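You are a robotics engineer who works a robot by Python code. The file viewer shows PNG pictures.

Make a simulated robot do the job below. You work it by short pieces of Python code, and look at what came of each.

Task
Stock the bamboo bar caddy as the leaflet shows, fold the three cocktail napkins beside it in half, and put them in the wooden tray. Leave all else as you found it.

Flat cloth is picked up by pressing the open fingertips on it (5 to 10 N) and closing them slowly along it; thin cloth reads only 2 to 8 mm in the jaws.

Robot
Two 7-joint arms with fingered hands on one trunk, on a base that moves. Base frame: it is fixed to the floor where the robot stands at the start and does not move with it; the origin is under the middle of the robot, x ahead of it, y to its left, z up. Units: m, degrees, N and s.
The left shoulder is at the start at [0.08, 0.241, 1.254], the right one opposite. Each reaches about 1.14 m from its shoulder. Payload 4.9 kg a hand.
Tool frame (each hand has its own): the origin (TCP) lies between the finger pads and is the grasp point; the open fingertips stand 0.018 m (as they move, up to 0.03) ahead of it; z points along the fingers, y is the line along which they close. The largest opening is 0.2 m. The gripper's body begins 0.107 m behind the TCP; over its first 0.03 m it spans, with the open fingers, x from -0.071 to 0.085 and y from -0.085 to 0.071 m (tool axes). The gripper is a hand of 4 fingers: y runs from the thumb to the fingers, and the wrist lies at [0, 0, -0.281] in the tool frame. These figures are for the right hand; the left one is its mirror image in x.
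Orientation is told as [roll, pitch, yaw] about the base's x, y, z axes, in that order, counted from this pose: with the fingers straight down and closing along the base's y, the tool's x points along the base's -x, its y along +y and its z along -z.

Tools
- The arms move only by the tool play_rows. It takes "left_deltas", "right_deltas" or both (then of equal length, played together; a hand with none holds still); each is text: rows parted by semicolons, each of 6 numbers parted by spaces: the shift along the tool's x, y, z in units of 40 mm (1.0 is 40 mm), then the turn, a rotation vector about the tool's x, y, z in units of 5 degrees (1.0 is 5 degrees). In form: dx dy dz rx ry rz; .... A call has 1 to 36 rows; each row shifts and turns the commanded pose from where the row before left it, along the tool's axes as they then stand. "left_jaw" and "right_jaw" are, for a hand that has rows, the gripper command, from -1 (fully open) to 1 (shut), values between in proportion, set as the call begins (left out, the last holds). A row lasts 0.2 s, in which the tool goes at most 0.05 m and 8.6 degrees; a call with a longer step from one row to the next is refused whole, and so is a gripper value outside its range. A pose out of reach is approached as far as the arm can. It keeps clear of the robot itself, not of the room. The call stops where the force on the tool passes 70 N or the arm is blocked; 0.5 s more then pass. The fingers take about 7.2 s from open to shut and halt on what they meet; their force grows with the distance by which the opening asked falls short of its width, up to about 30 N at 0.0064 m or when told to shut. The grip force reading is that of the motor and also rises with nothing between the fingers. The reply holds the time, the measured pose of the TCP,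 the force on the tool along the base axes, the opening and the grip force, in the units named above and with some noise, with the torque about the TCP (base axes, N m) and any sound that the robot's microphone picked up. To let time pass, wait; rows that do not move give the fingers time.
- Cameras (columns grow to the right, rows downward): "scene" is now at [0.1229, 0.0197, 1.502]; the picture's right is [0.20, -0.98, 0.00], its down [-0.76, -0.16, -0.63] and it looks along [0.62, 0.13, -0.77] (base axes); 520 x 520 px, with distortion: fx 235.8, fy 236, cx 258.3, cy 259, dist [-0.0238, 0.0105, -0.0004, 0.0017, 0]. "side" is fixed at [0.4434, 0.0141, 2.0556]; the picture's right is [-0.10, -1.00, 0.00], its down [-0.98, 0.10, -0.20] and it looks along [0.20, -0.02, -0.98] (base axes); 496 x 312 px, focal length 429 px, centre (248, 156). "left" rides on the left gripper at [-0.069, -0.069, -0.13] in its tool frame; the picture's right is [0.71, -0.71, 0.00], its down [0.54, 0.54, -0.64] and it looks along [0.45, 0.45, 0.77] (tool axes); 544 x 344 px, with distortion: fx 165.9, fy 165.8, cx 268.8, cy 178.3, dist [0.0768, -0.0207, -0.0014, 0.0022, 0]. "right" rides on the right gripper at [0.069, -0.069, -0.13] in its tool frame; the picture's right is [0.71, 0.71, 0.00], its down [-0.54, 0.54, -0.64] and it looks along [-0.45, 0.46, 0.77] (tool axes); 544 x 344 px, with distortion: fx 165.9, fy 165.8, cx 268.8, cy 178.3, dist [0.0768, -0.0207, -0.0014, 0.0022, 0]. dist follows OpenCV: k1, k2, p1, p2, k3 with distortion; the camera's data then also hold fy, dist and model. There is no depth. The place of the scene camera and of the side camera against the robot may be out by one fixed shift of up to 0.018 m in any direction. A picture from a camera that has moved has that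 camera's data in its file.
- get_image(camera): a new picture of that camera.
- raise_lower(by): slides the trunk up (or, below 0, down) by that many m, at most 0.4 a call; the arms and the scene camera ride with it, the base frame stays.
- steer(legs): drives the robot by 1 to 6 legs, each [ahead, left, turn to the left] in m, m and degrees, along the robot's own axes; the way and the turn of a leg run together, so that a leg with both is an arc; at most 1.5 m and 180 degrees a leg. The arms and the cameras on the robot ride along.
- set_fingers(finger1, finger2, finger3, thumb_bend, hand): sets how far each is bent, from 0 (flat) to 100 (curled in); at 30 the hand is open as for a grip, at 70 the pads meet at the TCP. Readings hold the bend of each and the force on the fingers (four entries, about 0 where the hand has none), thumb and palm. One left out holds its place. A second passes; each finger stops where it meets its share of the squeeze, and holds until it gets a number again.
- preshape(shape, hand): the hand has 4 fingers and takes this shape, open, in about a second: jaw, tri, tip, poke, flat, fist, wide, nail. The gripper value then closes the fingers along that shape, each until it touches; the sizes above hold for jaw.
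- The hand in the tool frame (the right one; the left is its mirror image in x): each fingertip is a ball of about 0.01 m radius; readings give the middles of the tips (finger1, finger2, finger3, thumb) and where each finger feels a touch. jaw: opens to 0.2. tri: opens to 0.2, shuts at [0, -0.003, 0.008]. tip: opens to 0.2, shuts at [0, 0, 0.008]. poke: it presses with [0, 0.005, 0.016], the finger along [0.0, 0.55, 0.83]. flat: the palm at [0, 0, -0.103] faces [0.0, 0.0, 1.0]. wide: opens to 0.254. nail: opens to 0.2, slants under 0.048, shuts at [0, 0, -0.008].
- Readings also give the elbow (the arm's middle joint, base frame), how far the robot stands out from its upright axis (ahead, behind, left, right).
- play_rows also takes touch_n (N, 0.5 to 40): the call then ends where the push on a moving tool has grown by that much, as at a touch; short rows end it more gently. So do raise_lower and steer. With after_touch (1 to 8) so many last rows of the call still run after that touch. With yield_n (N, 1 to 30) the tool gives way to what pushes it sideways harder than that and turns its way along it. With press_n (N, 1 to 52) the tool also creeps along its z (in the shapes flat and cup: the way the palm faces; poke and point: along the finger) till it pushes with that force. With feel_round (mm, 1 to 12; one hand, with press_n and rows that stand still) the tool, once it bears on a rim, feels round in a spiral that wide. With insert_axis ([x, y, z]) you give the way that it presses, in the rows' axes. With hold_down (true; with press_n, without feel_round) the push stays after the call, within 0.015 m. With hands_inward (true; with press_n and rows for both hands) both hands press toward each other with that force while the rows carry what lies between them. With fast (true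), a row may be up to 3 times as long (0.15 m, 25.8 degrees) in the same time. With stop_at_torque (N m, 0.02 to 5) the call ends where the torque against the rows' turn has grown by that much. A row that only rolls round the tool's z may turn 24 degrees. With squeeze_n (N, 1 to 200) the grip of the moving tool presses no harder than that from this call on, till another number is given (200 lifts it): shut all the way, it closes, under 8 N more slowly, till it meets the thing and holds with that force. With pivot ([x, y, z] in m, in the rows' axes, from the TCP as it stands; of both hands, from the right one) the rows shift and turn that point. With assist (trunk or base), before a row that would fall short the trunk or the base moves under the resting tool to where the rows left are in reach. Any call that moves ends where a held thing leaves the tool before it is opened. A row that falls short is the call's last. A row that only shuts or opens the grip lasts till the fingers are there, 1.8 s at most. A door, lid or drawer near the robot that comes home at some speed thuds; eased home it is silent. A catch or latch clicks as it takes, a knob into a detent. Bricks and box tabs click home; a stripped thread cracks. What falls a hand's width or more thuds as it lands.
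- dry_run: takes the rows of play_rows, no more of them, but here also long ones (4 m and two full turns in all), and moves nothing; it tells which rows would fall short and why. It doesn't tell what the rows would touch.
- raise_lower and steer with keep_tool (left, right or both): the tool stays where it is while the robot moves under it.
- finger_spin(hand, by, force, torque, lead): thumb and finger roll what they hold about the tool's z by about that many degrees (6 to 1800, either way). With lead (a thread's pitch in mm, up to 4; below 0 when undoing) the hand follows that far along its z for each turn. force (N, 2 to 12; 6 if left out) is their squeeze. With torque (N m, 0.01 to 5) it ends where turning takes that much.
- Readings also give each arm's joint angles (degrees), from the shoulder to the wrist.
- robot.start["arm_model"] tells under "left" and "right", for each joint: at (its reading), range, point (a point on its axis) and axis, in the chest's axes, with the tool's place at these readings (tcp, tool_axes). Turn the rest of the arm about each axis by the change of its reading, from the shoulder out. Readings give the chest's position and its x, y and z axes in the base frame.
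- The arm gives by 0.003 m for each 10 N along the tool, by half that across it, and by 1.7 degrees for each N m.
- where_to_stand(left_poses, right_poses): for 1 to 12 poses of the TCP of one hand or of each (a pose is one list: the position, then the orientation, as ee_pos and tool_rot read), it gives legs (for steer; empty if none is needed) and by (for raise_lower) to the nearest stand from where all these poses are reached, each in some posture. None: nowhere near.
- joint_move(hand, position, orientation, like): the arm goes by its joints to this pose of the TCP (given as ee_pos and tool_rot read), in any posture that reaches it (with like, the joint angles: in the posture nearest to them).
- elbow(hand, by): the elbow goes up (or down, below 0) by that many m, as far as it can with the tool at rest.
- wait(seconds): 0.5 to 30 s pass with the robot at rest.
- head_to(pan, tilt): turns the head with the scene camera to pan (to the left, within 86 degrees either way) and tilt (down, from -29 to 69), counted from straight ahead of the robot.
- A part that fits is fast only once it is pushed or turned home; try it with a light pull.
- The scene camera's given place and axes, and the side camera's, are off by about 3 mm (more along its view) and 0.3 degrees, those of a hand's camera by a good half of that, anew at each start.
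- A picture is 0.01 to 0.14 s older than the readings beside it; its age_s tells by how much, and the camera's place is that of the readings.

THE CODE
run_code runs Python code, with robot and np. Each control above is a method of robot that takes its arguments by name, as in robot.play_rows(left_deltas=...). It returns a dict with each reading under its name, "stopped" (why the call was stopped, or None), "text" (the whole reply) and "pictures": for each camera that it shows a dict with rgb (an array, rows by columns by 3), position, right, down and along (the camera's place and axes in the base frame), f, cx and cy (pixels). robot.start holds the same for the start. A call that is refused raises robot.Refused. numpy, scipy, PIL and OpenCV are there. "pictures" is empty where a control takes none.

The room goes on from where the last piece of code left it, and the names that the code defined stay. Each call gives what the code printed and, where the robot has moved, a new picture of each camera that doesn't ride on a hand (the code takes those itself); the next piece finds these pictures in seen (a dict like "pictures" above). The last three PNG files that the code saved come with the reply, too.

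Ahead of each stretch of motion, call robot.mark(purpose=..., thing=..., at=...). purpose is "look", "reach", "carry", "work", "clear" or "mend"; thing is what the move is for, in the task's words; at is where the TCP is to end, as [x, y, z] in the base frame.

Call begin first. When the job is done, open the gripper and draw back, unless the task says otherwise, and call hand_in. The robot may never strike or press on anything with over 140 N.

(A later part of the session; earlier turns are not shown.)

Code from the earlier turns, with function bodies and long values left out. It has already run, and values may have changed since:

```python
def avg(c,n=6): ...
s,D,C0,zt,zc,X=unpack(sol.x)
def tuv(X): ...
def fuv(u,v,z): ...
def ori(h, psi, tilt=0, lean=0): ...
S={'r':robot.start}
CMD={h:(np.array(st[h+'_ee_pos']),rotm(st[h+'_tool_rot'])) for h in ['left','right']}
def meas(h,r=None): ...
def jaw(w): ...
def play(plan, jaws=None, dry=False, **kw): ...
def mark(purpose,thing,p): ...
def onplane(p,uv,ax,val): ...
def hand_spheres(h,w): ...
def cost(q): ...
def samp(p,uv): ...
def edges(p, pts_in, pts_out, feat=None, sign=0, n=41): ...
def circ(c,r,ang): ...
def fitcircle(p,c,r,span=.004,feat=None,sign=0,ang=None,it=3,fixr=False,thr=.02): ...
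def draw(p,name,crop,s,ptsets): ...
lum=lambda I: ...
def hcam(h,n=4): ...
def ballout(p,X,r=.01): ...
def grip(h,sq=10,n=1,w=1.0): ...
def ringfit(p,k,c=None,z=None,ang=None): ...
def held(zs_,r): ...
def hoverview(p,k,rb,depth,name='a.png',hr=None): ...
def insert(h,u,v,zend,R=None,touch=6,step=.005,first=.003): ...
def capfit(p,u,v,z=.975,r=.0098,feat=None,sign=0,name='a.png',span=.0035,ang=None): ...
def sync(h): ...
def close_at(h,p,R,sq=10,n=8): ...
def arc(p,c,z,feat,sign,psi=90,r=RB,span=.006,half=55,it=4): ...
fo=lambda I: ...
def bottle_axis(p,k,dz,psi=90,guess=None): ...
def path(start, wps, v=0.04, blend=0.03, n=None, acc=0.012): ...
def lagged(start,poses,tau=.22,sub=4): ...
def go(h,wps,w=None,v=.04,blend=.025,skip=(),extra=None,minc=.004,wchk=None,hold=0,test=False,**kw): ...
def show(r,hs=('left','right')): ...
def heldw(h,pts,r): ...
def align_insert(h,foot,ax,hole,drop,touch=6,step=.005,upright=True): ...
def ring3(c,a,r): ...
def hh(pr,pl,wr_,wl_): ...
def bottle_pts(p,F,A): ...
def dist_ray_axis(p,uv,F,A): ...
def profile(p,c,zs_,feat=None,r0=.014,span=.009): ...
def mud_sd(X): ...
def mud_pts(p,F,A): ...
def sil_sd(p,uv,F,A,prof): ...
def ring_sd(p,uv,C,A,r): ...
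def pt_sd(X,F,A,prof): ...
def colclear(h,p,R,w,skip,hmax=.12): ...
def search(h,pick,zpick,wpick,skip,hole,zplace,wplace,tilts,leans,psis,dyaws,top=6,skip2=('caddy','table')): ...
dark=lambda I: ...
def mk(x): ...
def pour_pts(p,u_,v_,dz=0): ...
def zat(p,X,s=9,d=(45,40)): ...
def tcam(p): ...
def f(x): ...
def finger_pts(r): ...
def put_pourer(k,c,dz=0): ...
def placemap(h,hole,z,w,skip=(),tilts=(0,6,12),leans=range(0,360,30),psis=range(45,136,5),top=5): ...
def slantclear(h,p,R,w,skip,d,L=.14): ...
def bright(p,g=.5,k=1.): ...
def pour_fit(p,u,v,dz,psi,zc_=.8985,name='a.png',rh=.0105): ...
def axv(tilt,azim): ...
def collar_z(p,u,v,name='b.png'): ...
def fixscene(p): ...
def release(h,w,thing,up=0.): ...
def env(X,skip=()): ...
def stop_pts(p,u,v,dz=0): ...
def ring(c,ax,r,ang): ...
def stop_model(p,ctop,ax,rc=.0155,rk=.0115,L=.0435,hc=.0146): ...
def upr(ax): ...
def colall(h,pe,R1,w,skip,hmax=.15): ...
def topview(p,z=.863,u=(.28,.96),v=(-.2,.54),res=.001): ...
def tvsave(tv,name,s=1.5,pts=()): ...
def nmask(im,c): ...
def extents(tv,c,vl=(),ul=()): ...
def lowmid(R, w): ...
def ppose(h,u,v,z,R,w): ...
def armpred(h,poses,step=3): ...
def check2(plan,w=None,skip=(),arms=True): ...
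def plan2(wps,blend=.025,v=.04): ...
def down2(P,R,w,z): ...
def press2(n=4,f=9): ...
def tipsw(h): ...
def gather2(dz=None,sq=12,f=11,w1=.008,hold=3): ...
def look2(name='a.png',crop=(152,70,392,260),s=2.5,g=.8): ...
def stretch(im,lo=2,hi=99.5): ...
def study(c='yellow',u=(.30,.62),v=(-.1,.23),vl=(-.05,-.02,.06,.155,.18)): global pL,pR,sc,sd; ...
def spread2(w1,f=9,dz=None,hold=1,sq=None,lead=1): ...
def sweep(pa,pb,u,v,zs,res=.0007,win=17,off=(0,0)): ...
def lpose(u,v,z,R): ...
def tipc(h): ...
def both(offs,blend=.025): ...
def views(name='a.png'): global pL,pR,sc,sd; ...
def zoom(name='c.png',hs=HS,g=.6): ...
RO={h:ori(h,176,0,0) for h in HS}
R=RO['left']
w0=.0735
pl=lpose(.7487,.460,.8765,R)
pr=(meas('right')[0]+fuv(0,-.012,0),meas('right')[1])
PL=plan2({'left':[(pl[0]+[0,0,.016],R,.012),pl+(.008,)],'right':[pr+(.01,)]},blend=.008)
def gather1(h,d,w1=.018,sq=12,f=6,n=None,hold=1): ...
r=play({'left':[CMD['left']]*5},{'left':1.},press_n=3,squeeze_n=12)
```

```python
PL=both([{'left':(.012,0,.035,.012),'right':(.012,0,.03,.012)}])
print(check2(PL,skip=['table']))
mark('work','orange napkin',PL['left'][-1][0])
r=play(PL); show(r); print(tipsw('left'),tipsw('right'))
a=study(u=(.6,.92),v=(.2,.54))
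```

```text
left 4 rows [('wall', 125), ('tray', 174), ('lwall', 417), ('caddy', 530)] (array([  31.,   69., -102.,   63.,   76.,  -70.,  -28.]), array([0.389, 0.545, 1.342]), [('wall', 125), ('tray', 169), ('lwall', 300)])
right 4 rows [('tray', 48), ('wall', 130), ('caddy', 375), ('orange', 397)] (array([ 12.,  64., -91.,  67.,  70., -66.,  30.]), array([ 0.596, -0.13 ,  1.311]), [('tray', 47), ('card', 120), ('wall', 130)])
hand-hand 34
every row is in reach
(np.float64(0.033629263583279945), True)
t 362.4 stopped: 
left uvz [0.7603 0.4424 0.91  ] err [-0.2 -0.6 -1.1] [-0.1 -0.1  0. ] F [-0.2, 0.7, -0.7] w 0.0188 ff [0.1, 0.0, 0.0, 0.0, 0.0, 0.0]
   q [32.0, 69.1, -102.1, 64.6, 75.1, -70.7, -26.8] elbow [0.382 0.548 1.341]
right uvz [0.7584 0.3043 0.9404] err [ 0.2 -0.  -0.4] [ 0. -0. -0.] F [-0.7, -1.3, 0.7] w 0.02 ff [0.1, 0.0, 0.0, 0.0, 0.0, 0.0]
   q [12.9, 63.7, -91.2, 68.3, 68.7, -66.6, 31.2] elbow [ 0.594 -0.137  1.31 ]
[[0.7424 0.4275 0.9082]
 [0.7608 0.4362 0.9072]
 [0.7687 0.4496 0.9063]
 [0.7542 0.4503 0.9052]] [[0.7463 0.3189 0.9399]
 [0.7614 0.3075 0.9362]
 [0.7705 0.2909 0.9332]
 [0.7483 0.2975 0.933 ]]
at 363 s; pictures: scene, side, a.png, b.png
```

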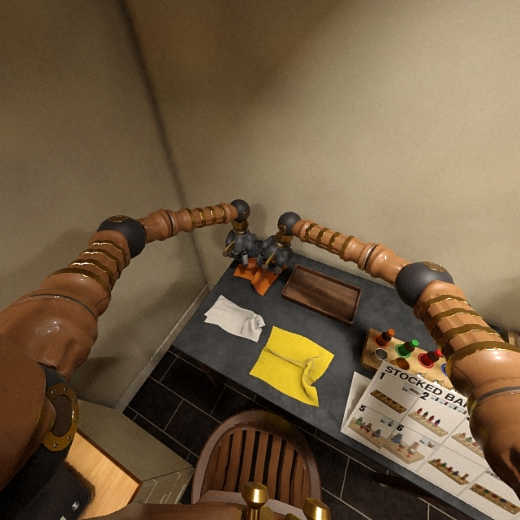

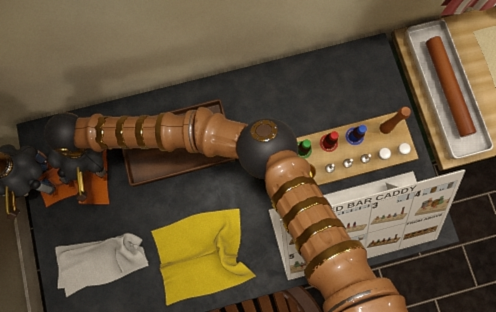

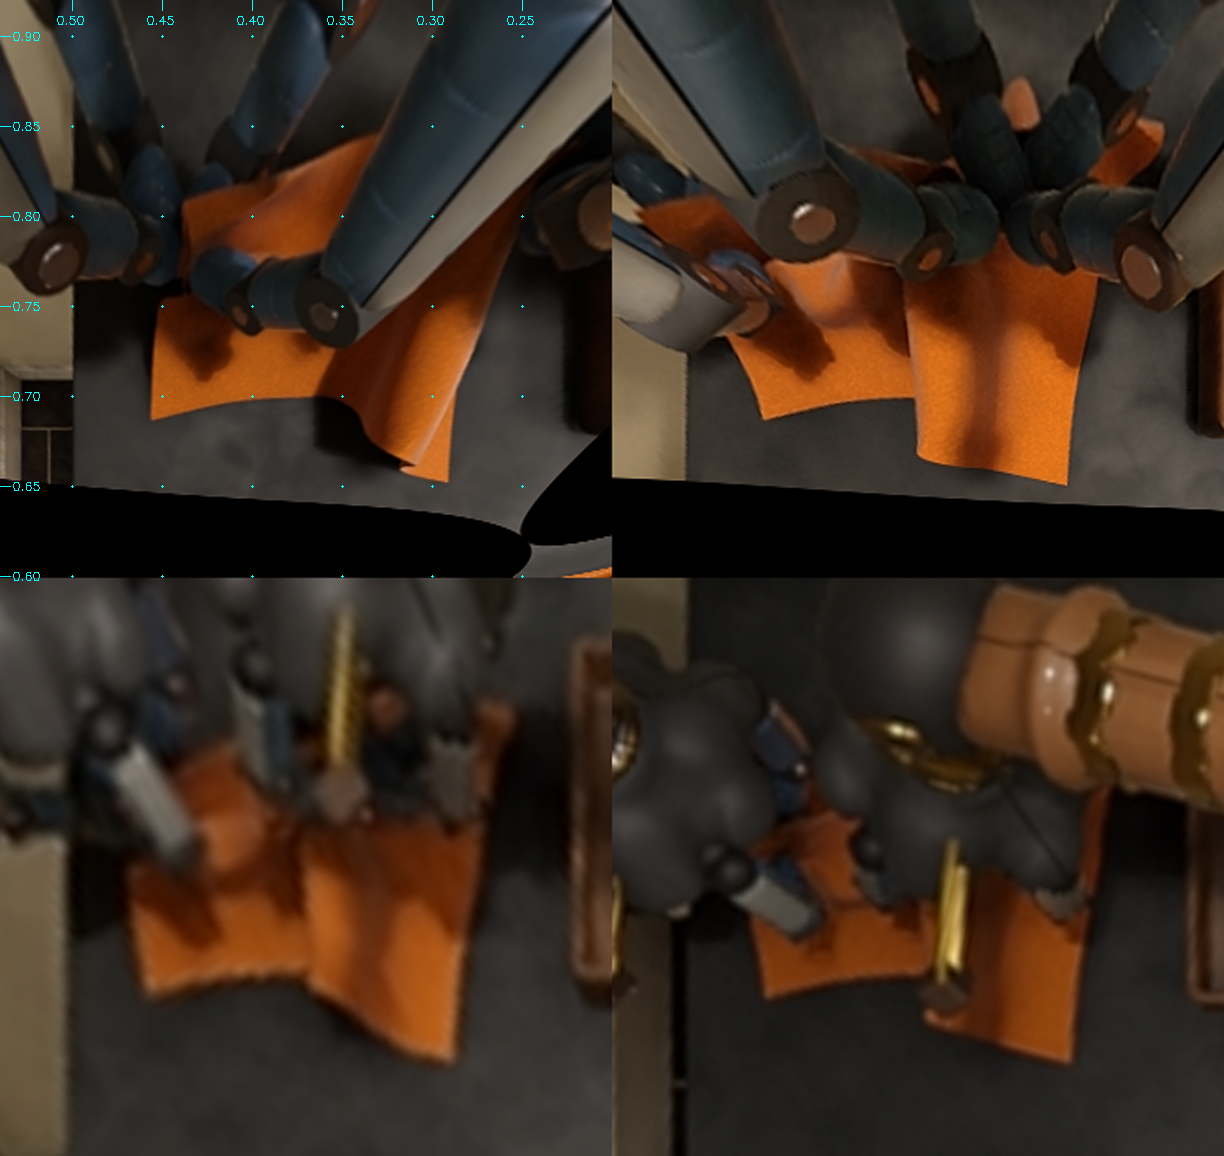

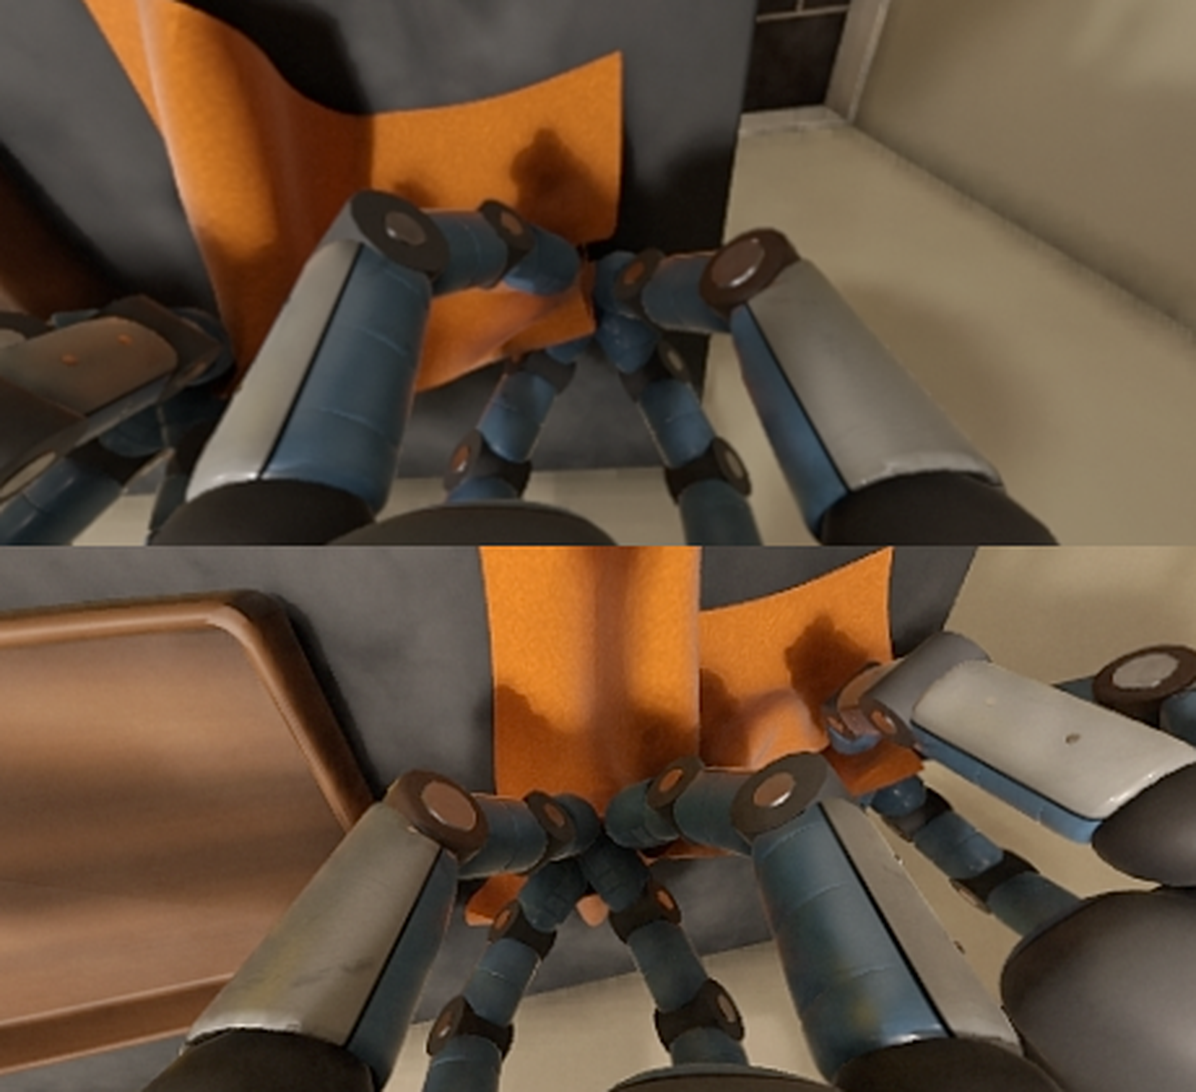

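```python
PL=both([{'left':(0,.022,0,.012),'right':(0,.018,-.014,.012)}])
print(check2(PL,skip=['table']))
mark('work','orange napkin',PL['right'][-1][0])
r=play(PL); show(r)
p,R=meas('right'); sync('right')
tg=lpose(.757,.283,.935,RO['right'])
ps=[CMD['right']]*3+path(CMD['right'],[(p+fuv(0,-.004,.022),R,.008),tg+(.014,)],blend=.012)
print(check2({'right':ps},{'right':.07},skip=['table']), hh(ps[4],meas('left'),.05,.019), hh(ps[6],meas('left'),.06,.019))
mark('reach','orange napkin',tg[0])
r=play({'right':ps},{'right':jaw(.07)},squeeze_n=12); show(r); print(tipsw('right'))
a=study(u=(.6,.92),v=(.19,.53))
```

```text
left 3 rows [('wall', 126), ('tray', 182), ('lwall', 395), ('caddy', 538)] (array([  32.,   69., -102.,   61.,   76.,  -70.,  -30.]), array([0.384, 0.55 , 1.34 ]), [('wall', 126), ('tray', 182), ('lwall', 295)])
right 3 rows [('tray', 67), ('wall', 130), ('caddy', 387), ('orange_c', 405)] (array([  9.,  63., -90.,  62.,  70., -65.,  29.]), array([ 0.59 , -0.107,  1.306]), [('tray', 63), ('card', 126), ('wall', 130)])
hand-hand 34
every row is in reach
(np.float64(0.0337286120974857), True)
t 363.6 stopped: 
left uvz [0.7603 0.4647 0.9107] err [-0.   0.3  0.7] [-0.1 -0.   0. ] F [-0.5, -0.4, 0.1] w 0.0188 ff [0.0, 0.1, 0.0, 0.1, 0.1, 0.0]
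   q [33.0, 69.1, -101.6, 63.2, 75.4, -70.7, -29.4] elbow [0.377 0.553 1.342]
right uvz [0.758  0.3232 0.9268] err [-0.5  0.8  0.4] [-0.3 -0.1 -0.1] F [-1.1, -1.1, 1.7] w 0.02 ff [0.0, 0.0, 0.1, 0.1, 0.0, 0.1]
   q [9.7, 63.5, -91.3, 64.1, 69.3, -64.6, 30.5] elbow [ 0.589 -0.114  1.309]
right 12 rows [('tray', 44), ('wall', 128), ('caddy', 377), ('orange', 398)] (array([  6.,  68., -93.,  60.,  72., -76.,  31.]), array([ 0.598, -0.084,  1.335]), [('tray', 52), ('card', 129), ('wall', 129)])
every row is in reach
(0.044, True) 0.0361497475530216 0.037194918120159806
t 367.4 stopped: 
left uvz [0.7601 0.4647 0.9103] err [-0.2  0.3  0.3] [-0. -0.  0.] F [-0.5, -0.5, -0.2] w 0.0188 ff [0.0, 0.0, 0.1, 0.0, 0.0, 0.0]
   q [33.0, 69.1, -101.6, 63.3, 75.3, -70.7, -29.3] elbow [0.377 0.554 1.341]
right uvz [0.7568 0.2825 0.9433] err [-0.1 -0.5  0.3] [-0.   0.2  0.1] F [-0.4, -0.6, 0.1] w 0.069 ff [0.0, 0.1, 0.0, 0.0, 0.1, 0.0]
   q [6.7, 67.8, -93.7, 61.8, 71.6, -76.3, 32.3] elbow [ 0.597 -0.092  1.337]
[[0.7271 0.3172 0.9347]
 [0.79   0.313  0.9354]
 [0.7865 0.2492 0.9351]
 [0.723  0.2529 0.9355]]
at 367 s; pictures: scene, side, a.png, b.png
```

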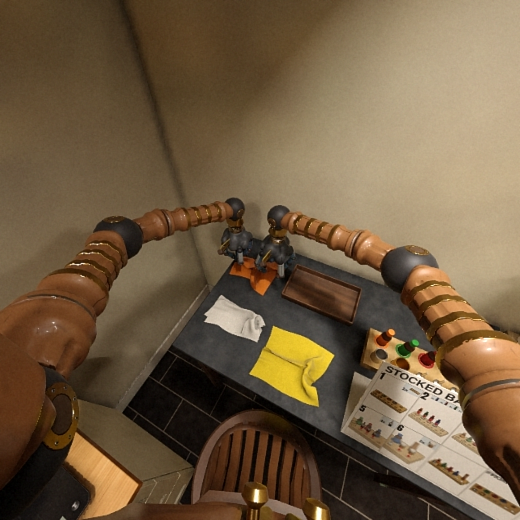

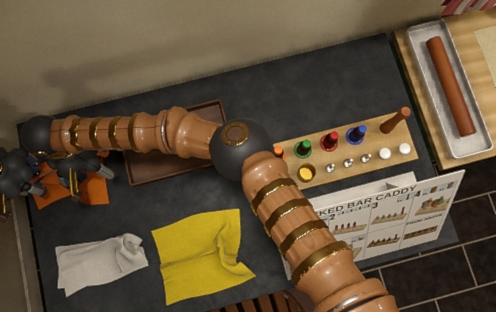

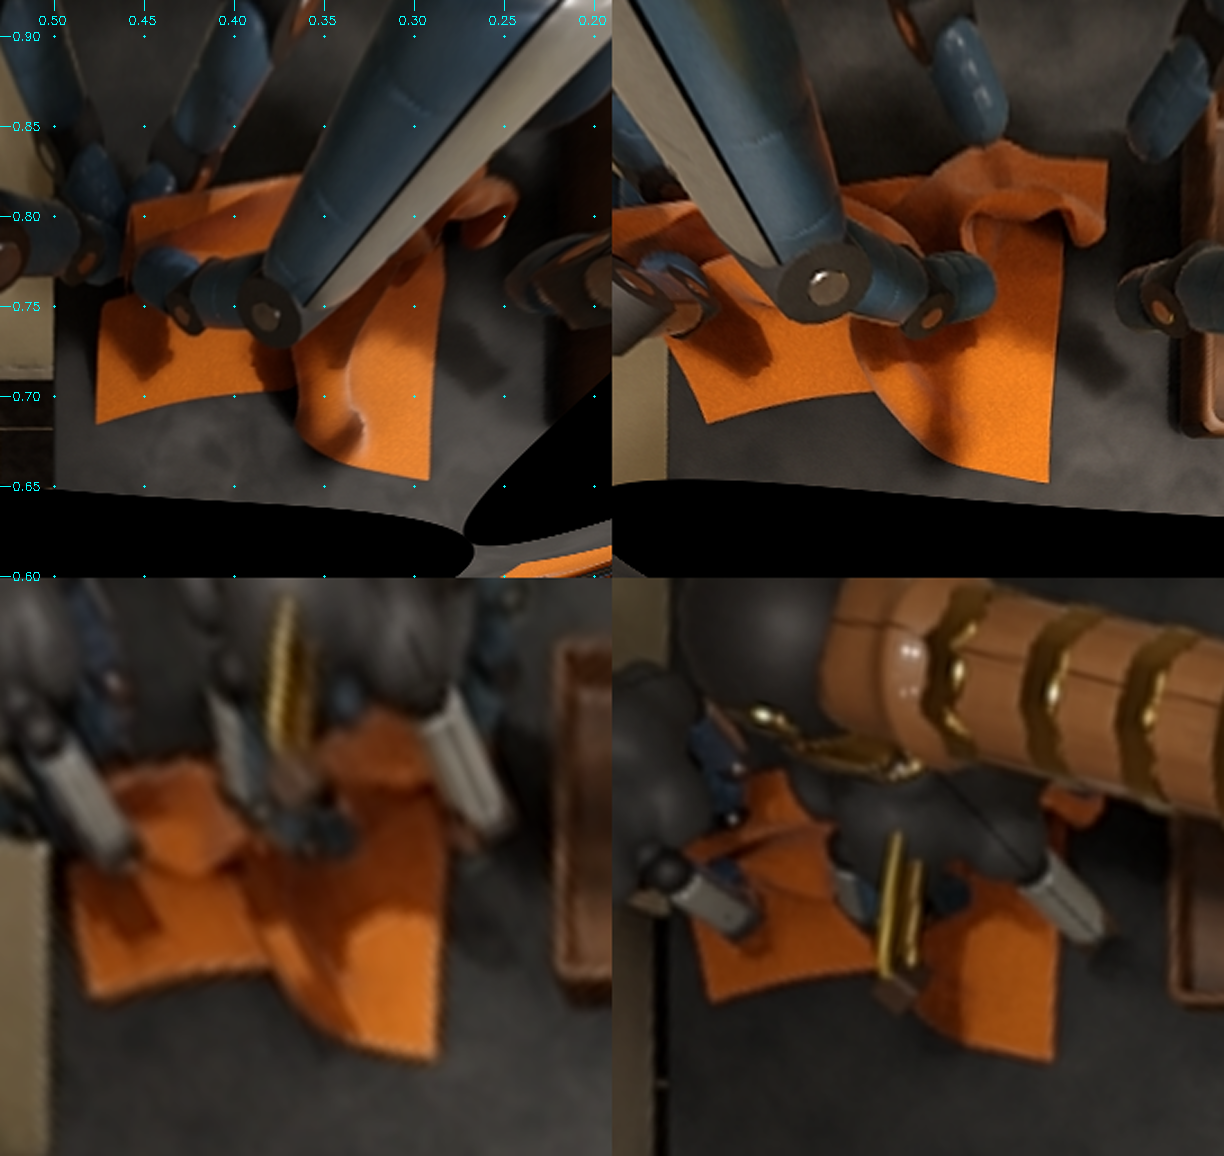

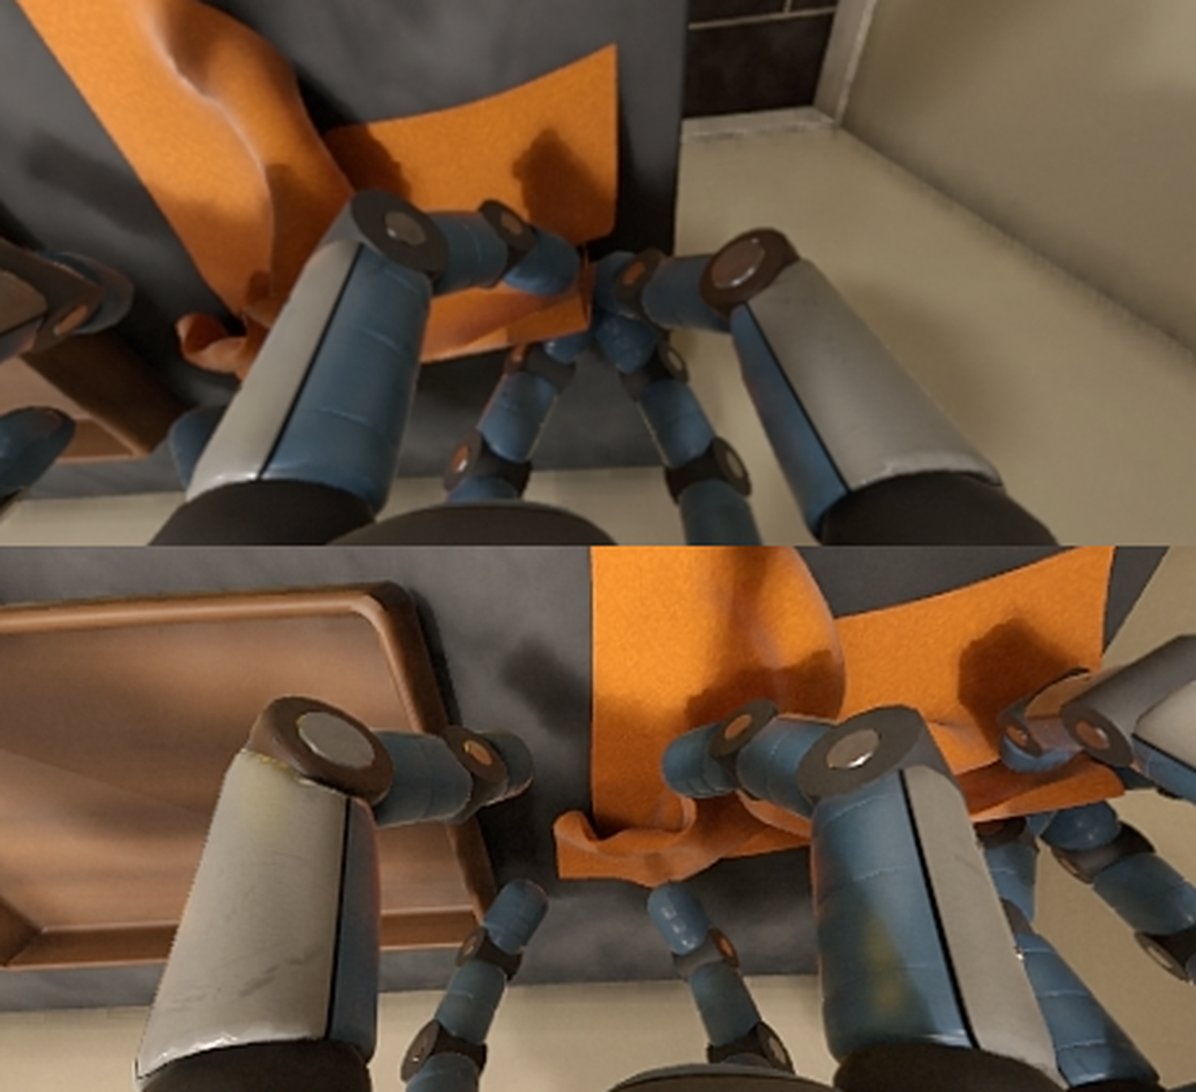

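```python
pL=hcam('left',10); pR=hcam('right',10); sc=avg('scene',12); sd=dict(C0['side'],rgb=avg('side',12)['rgb']); sc['position']=np.array(sc['position'])+fuv(.004,-.004,0)
a=[topview(bright(p,.75),z=.872,u=(.73,.87),v=(.22,.38),res=.00025) for p in (pL,pR,sc,sd)]
tvsave((np.vstack([np.hstack([a[0][0],a[1][0]]),np.hstack([a[2][0],a[3][0]])]),a[0][1],a[0][2]),'a.png',1.0)
for p in (pL,pR,sc,sd): print(tuv(np.array(p['position'])))
```

```text
[0.6634 0.4715 1.0404]
[0.6599 0.2893 1.0736]
[0.176  0.0672 1.7564]
[ 0.4476 -0.0582  2.0485]
at 367 s; pictures: a.png
```

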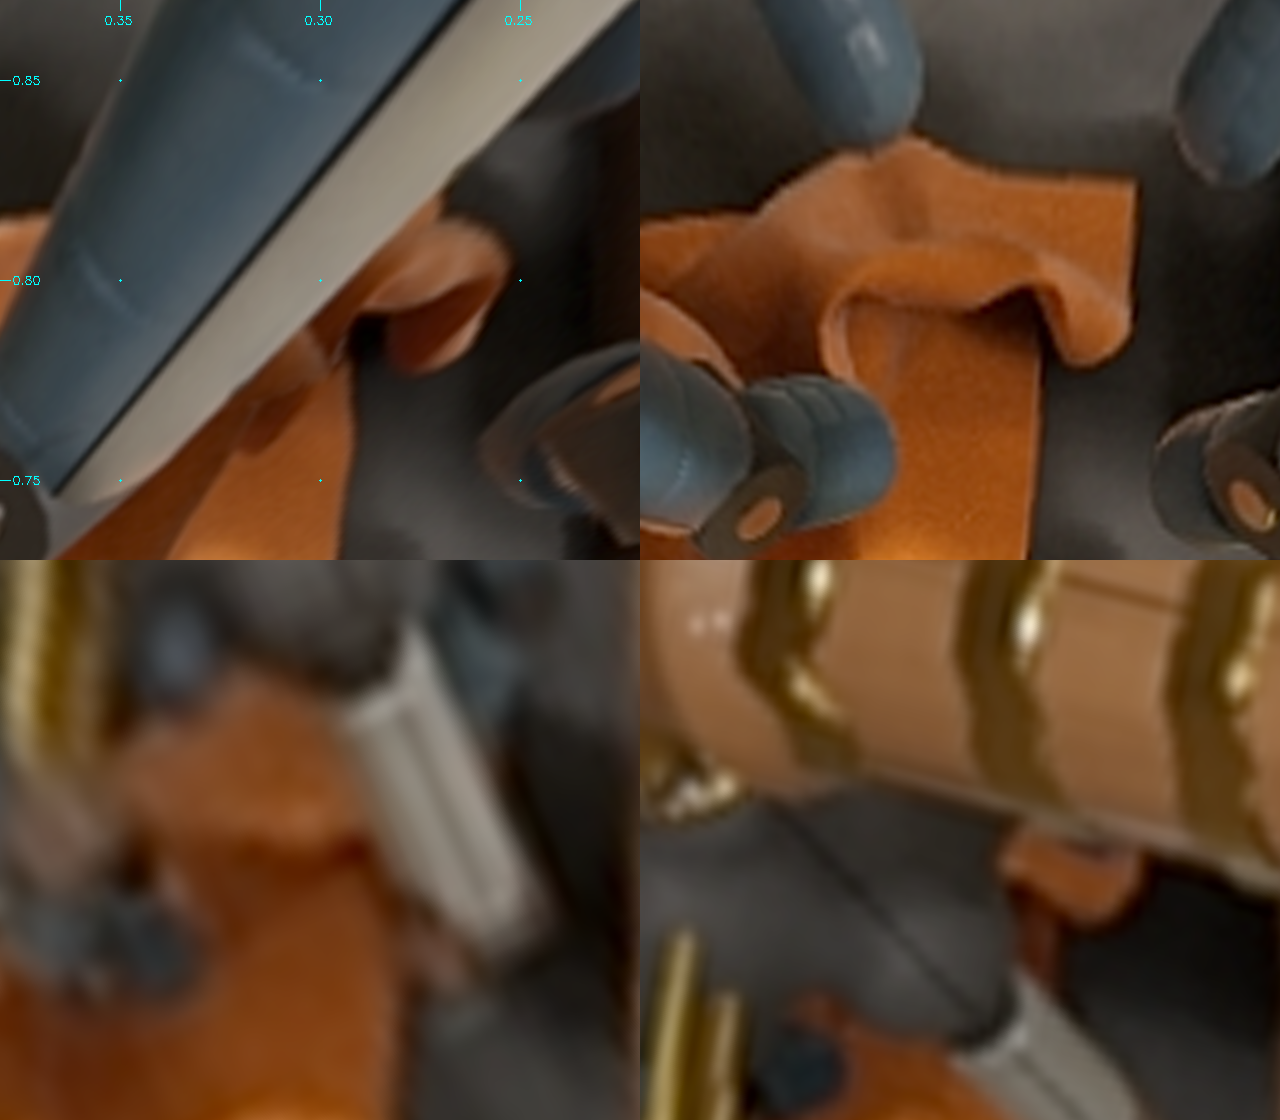

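```python
TIPD={'right':np.array([[1,0,0],[0,1,0],[-1,0,0],[0,-1,0.]]),'left':np.array([[-1,0,0],[0,1,0],[1,0,0],[0,-1,0.]])}
print(np.round(S['r']['right_fingertips'],3),np.round(S['r']['left_fingertips'],3))
def tpose(h,k,u,v,z,R,w): return (fuv(u,v,z)-R@(TIPD[h][k]*(w/2+.01)+[0,0,.008]),R)
def alltips(h,ps,w): return tuv(ps[0]+(TIPD[h]*(w/2+.01)+[0,0,.008])@ps[1].T)
R=ori('right',176,11,315); w=.069
A=tpose('right',2,.8145,.270,.876,R,w); B=tpose('right',2,.868,.262,.873,R,w)
print(alltips('right',A,w),alltips('right',B,w))
sync('right')
ps=path(CMD['right'],[(A[0]+fuv(.004,0,.035),R,.02),A+(.01,)],blend=.015); ps2=path(A,[B+(.012,)])
print(check2({'right':ps+ps2},skip=['table']), min(hh(p,meas('left'),w,.019) for p in ps+ps2))
```

```text
[[ 0.046  0.     0.009]
 [ 0.001  0.045  0.008]
 [-0.045  0.001  0.008]
 [-0.    -0.045  0.008]] [[-0.023 -0.     0.002]
 [-0.004  0.005  0.003]
 [ 0.011  0.     0.004]
 [ 0.    -0.01   0.005]]
[[0.7573 0.336  0.8929]
 [0.8194 0.3322 0.8839]
 [0.8145 0.27   0.876 ]
 [0.7523 0.2738 0.8851]] [[0.8108 0.328  0.8899]
 [0.8729 0.3242 0.8809]
 [0.868  0.262  0.873 ]
 [0.8058 0.2658 0.8821]]
right 13 rows [('wall', 21), ('tray', 22), ('caddy', 377), ('orange', 398)] (array([-13.,  66., -77.,  11.,  84., -68.,  -6.]), array([0.543, 0.036, 1.332]), [('wall', 21), ('tray', 27), ('card', 147)])
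right hand would fall short: row 11, 12, 13 (row 11: the arm is stretched; short by 0.01 m and 0.0 degrees; the last pose is in reach with the trunk moved by -0.1 m; with assist the robot looks for a place from which the rows are in reach)
(0.021, False) 0.04079367272404247
at 367 s; pictures: scene, side
```

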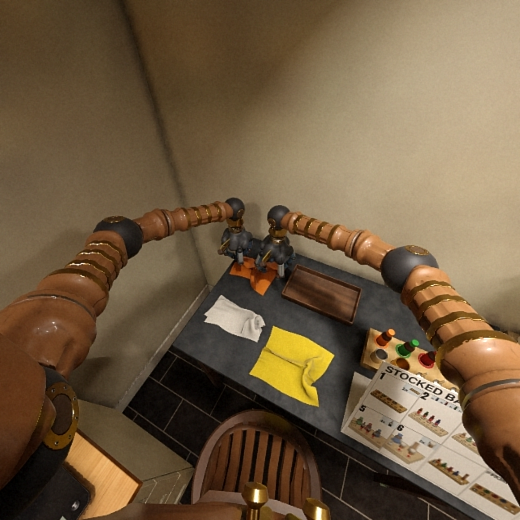

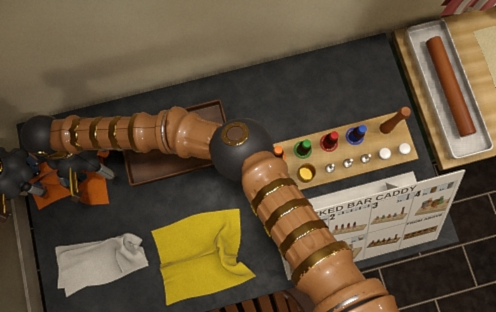

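```python
R=ori('right',186,11,287); w=.069
A=tpose('right',2,.8145,.270,.876,R,w); B=tpose('right',2,.866,.262,.873,R,w)
print(alltips('right',A,w),alltips('right',B,w))
sync('right')
ps=path(CMD['right'],[(A[0]+fuv(.004,0,.035),R,.02),A+(.01,)],blend=.015); ps2=path(A,[B+(.012,)])
c,ok=check2({'right':ps+ps2},skip=['table']); d=min(hh(p,meas('left'),w,.019) for p in ps+ps2); print(d)
if ok and c>.008 and d>.01:
    mark('work','orange napkin',A[0])
    r=play({'right':ps}); sync('right'); r=play({'right':[CMD['right']]*2},press_n=5); show(r,['right']); print(tipsw('right'))
    a=study(u=(.6,.92),v=(.19,.53))
```

```text
[[0.7457 0.3247 0.8901]
 [0.8083 0.3315 0.8878]
 [0.8145 0.27   0.876 ]
 [0.752  0.2632 0.8783]] [[0.7972 0.3167 0.8871]
 [0.8598 0.3235 0.8848]
 [0.866  0.262  0.873 ]
 [0.8035 0.2552 0.8753]]
right 14 rows [('tray', 11), ('wall', 47), ('caddy', 364), ('orange', 397)] (array([ -2.,  64., -85.,  31.,  82., -65.,  -5.]), array([ 0.571, -0.033,  1.315]), [('tray', 17), ('wall', 47), ('card', 127)])
every row is in reach
0.04829257023993222
t 370.3 stopped: 
right uvz [0.781  0.2959 0.8886] err [0. 0. 0.] [0. 0. 0.] F [-1.0, -0.2, 3.0] w 0.069 ff [0.0, 0.0, 0.1, 0.1, 0.1, 0.0]
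   q [5.9, 62.1, -88.5, 50.8, 74.9, -66.1, 9.3] elbow [ 0.579 -0.089  1.3  ]
[[0.7454 0.3258 0.8871]
 [0.8081 0.3326 0.8856]
 [0.8154 0.2702 0.8738]
 [0.7523 0.2626 0.8763]]
at 370 s; pictures: scene, side, a.png, b.png
```

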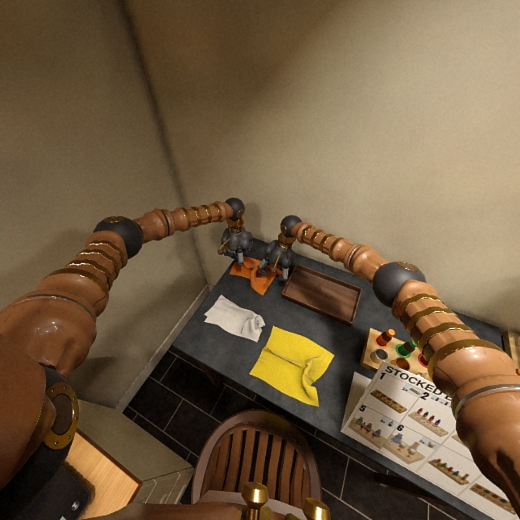

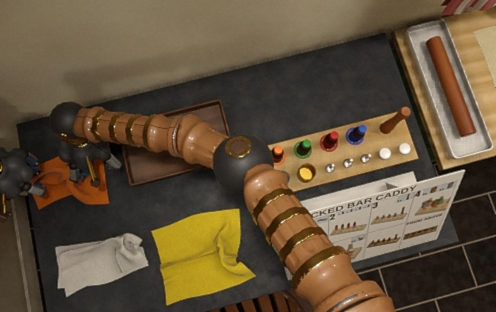

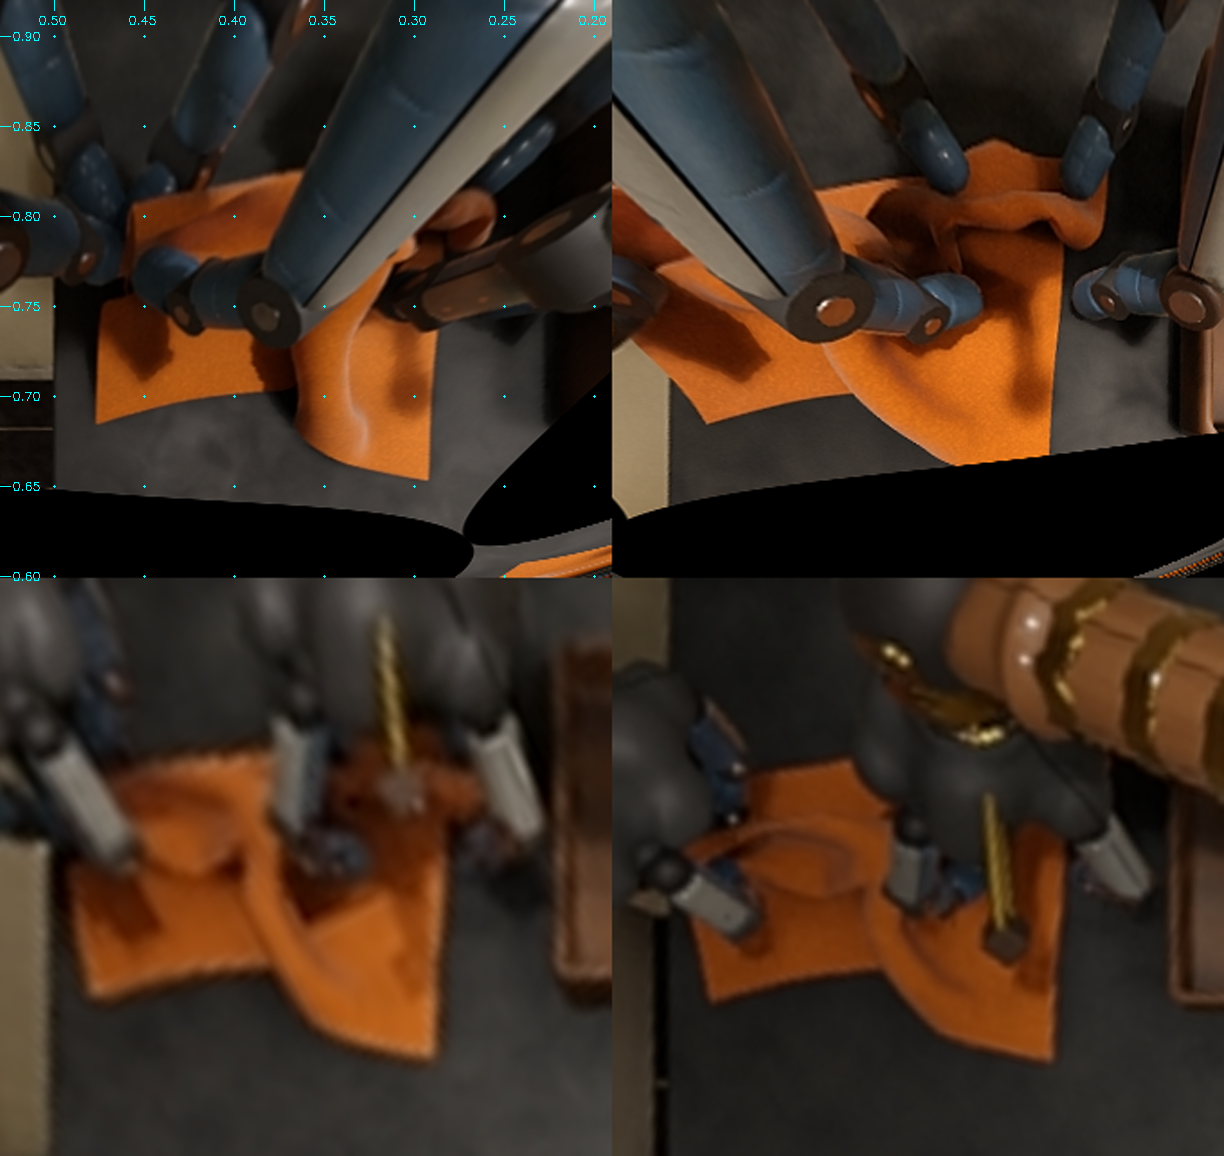

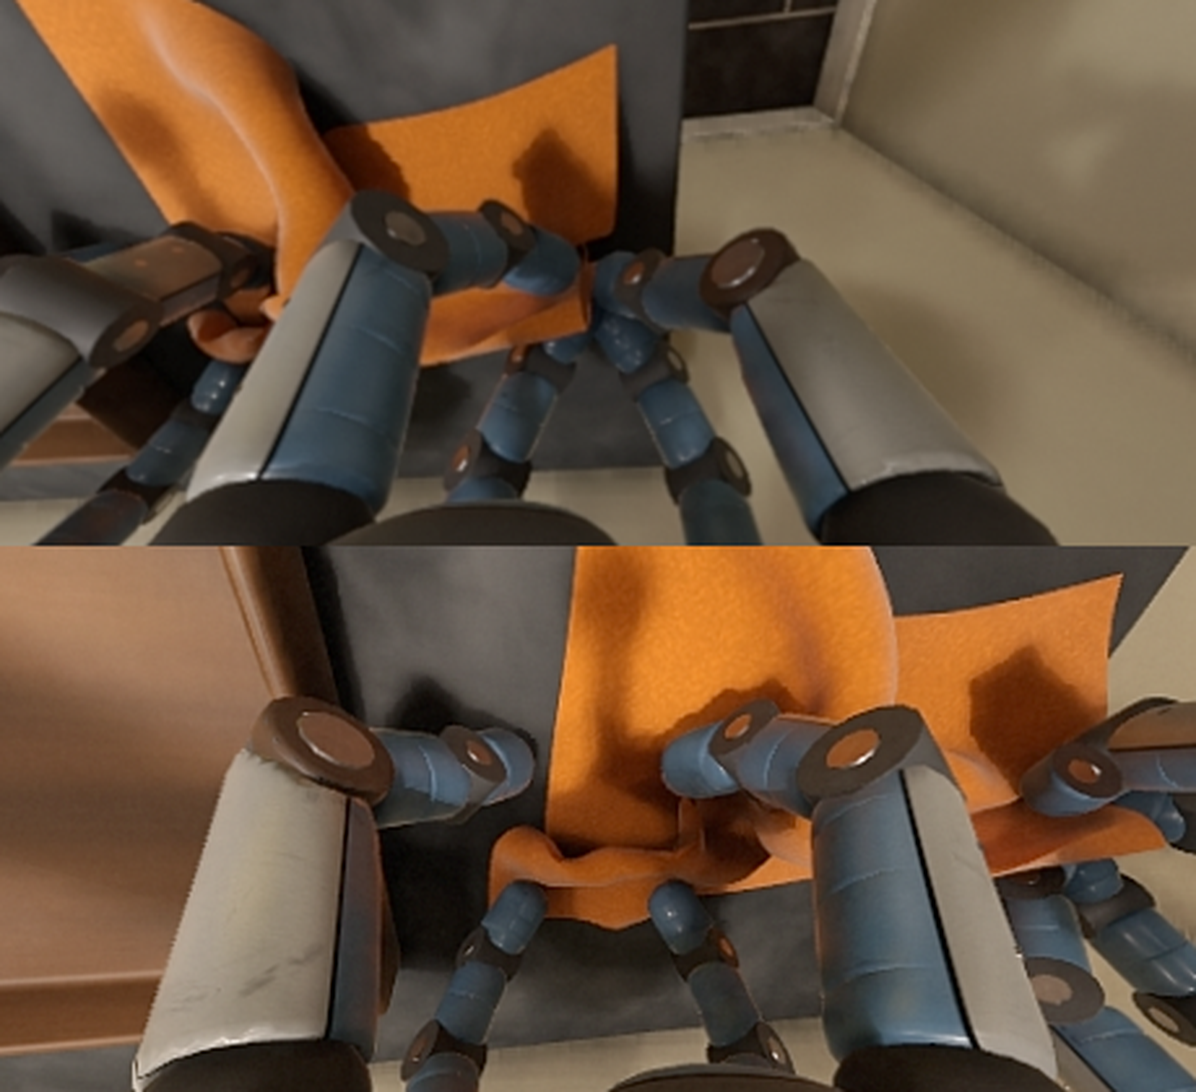

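```python
sync('right'); p,R=CMD['right']; tg=(p+fuv(.053,-.006,0),R)
ps=path(CMD['right'],[tg+(.01,)])
mark('work','orange napkin',tg[0])
r=play({'right':ps},press_n=4); show(r,['right']); print(tipsw('right'))
a=study(u=(.6,.92),v=(.19,.53))
```

```text
t 372.0 stopped: 
right uvz [0.8349 0.2928 0.8857] err [0. 0. 0.] [0. 0. 0.] F [-3.6, -0.4, 4.1] w 0.069 ff [0.1, 0.1, 0.5, 0.0, 0.8, 0.1]
   q [-3.5, 63.7, -82.1, 28.8, 80.2, -65.4, -6.1] elbow [ 0.564 -0.026  1.315]
[[0.7991 0.3224 0.8843]
 [0.8617 0.3296 0.8826]
 [0.8653 0.2685 0.873 ]
 [0.8064 0.2593 0.8735]]
at 372 s; pictures: scene, side, a.png, b.png
```

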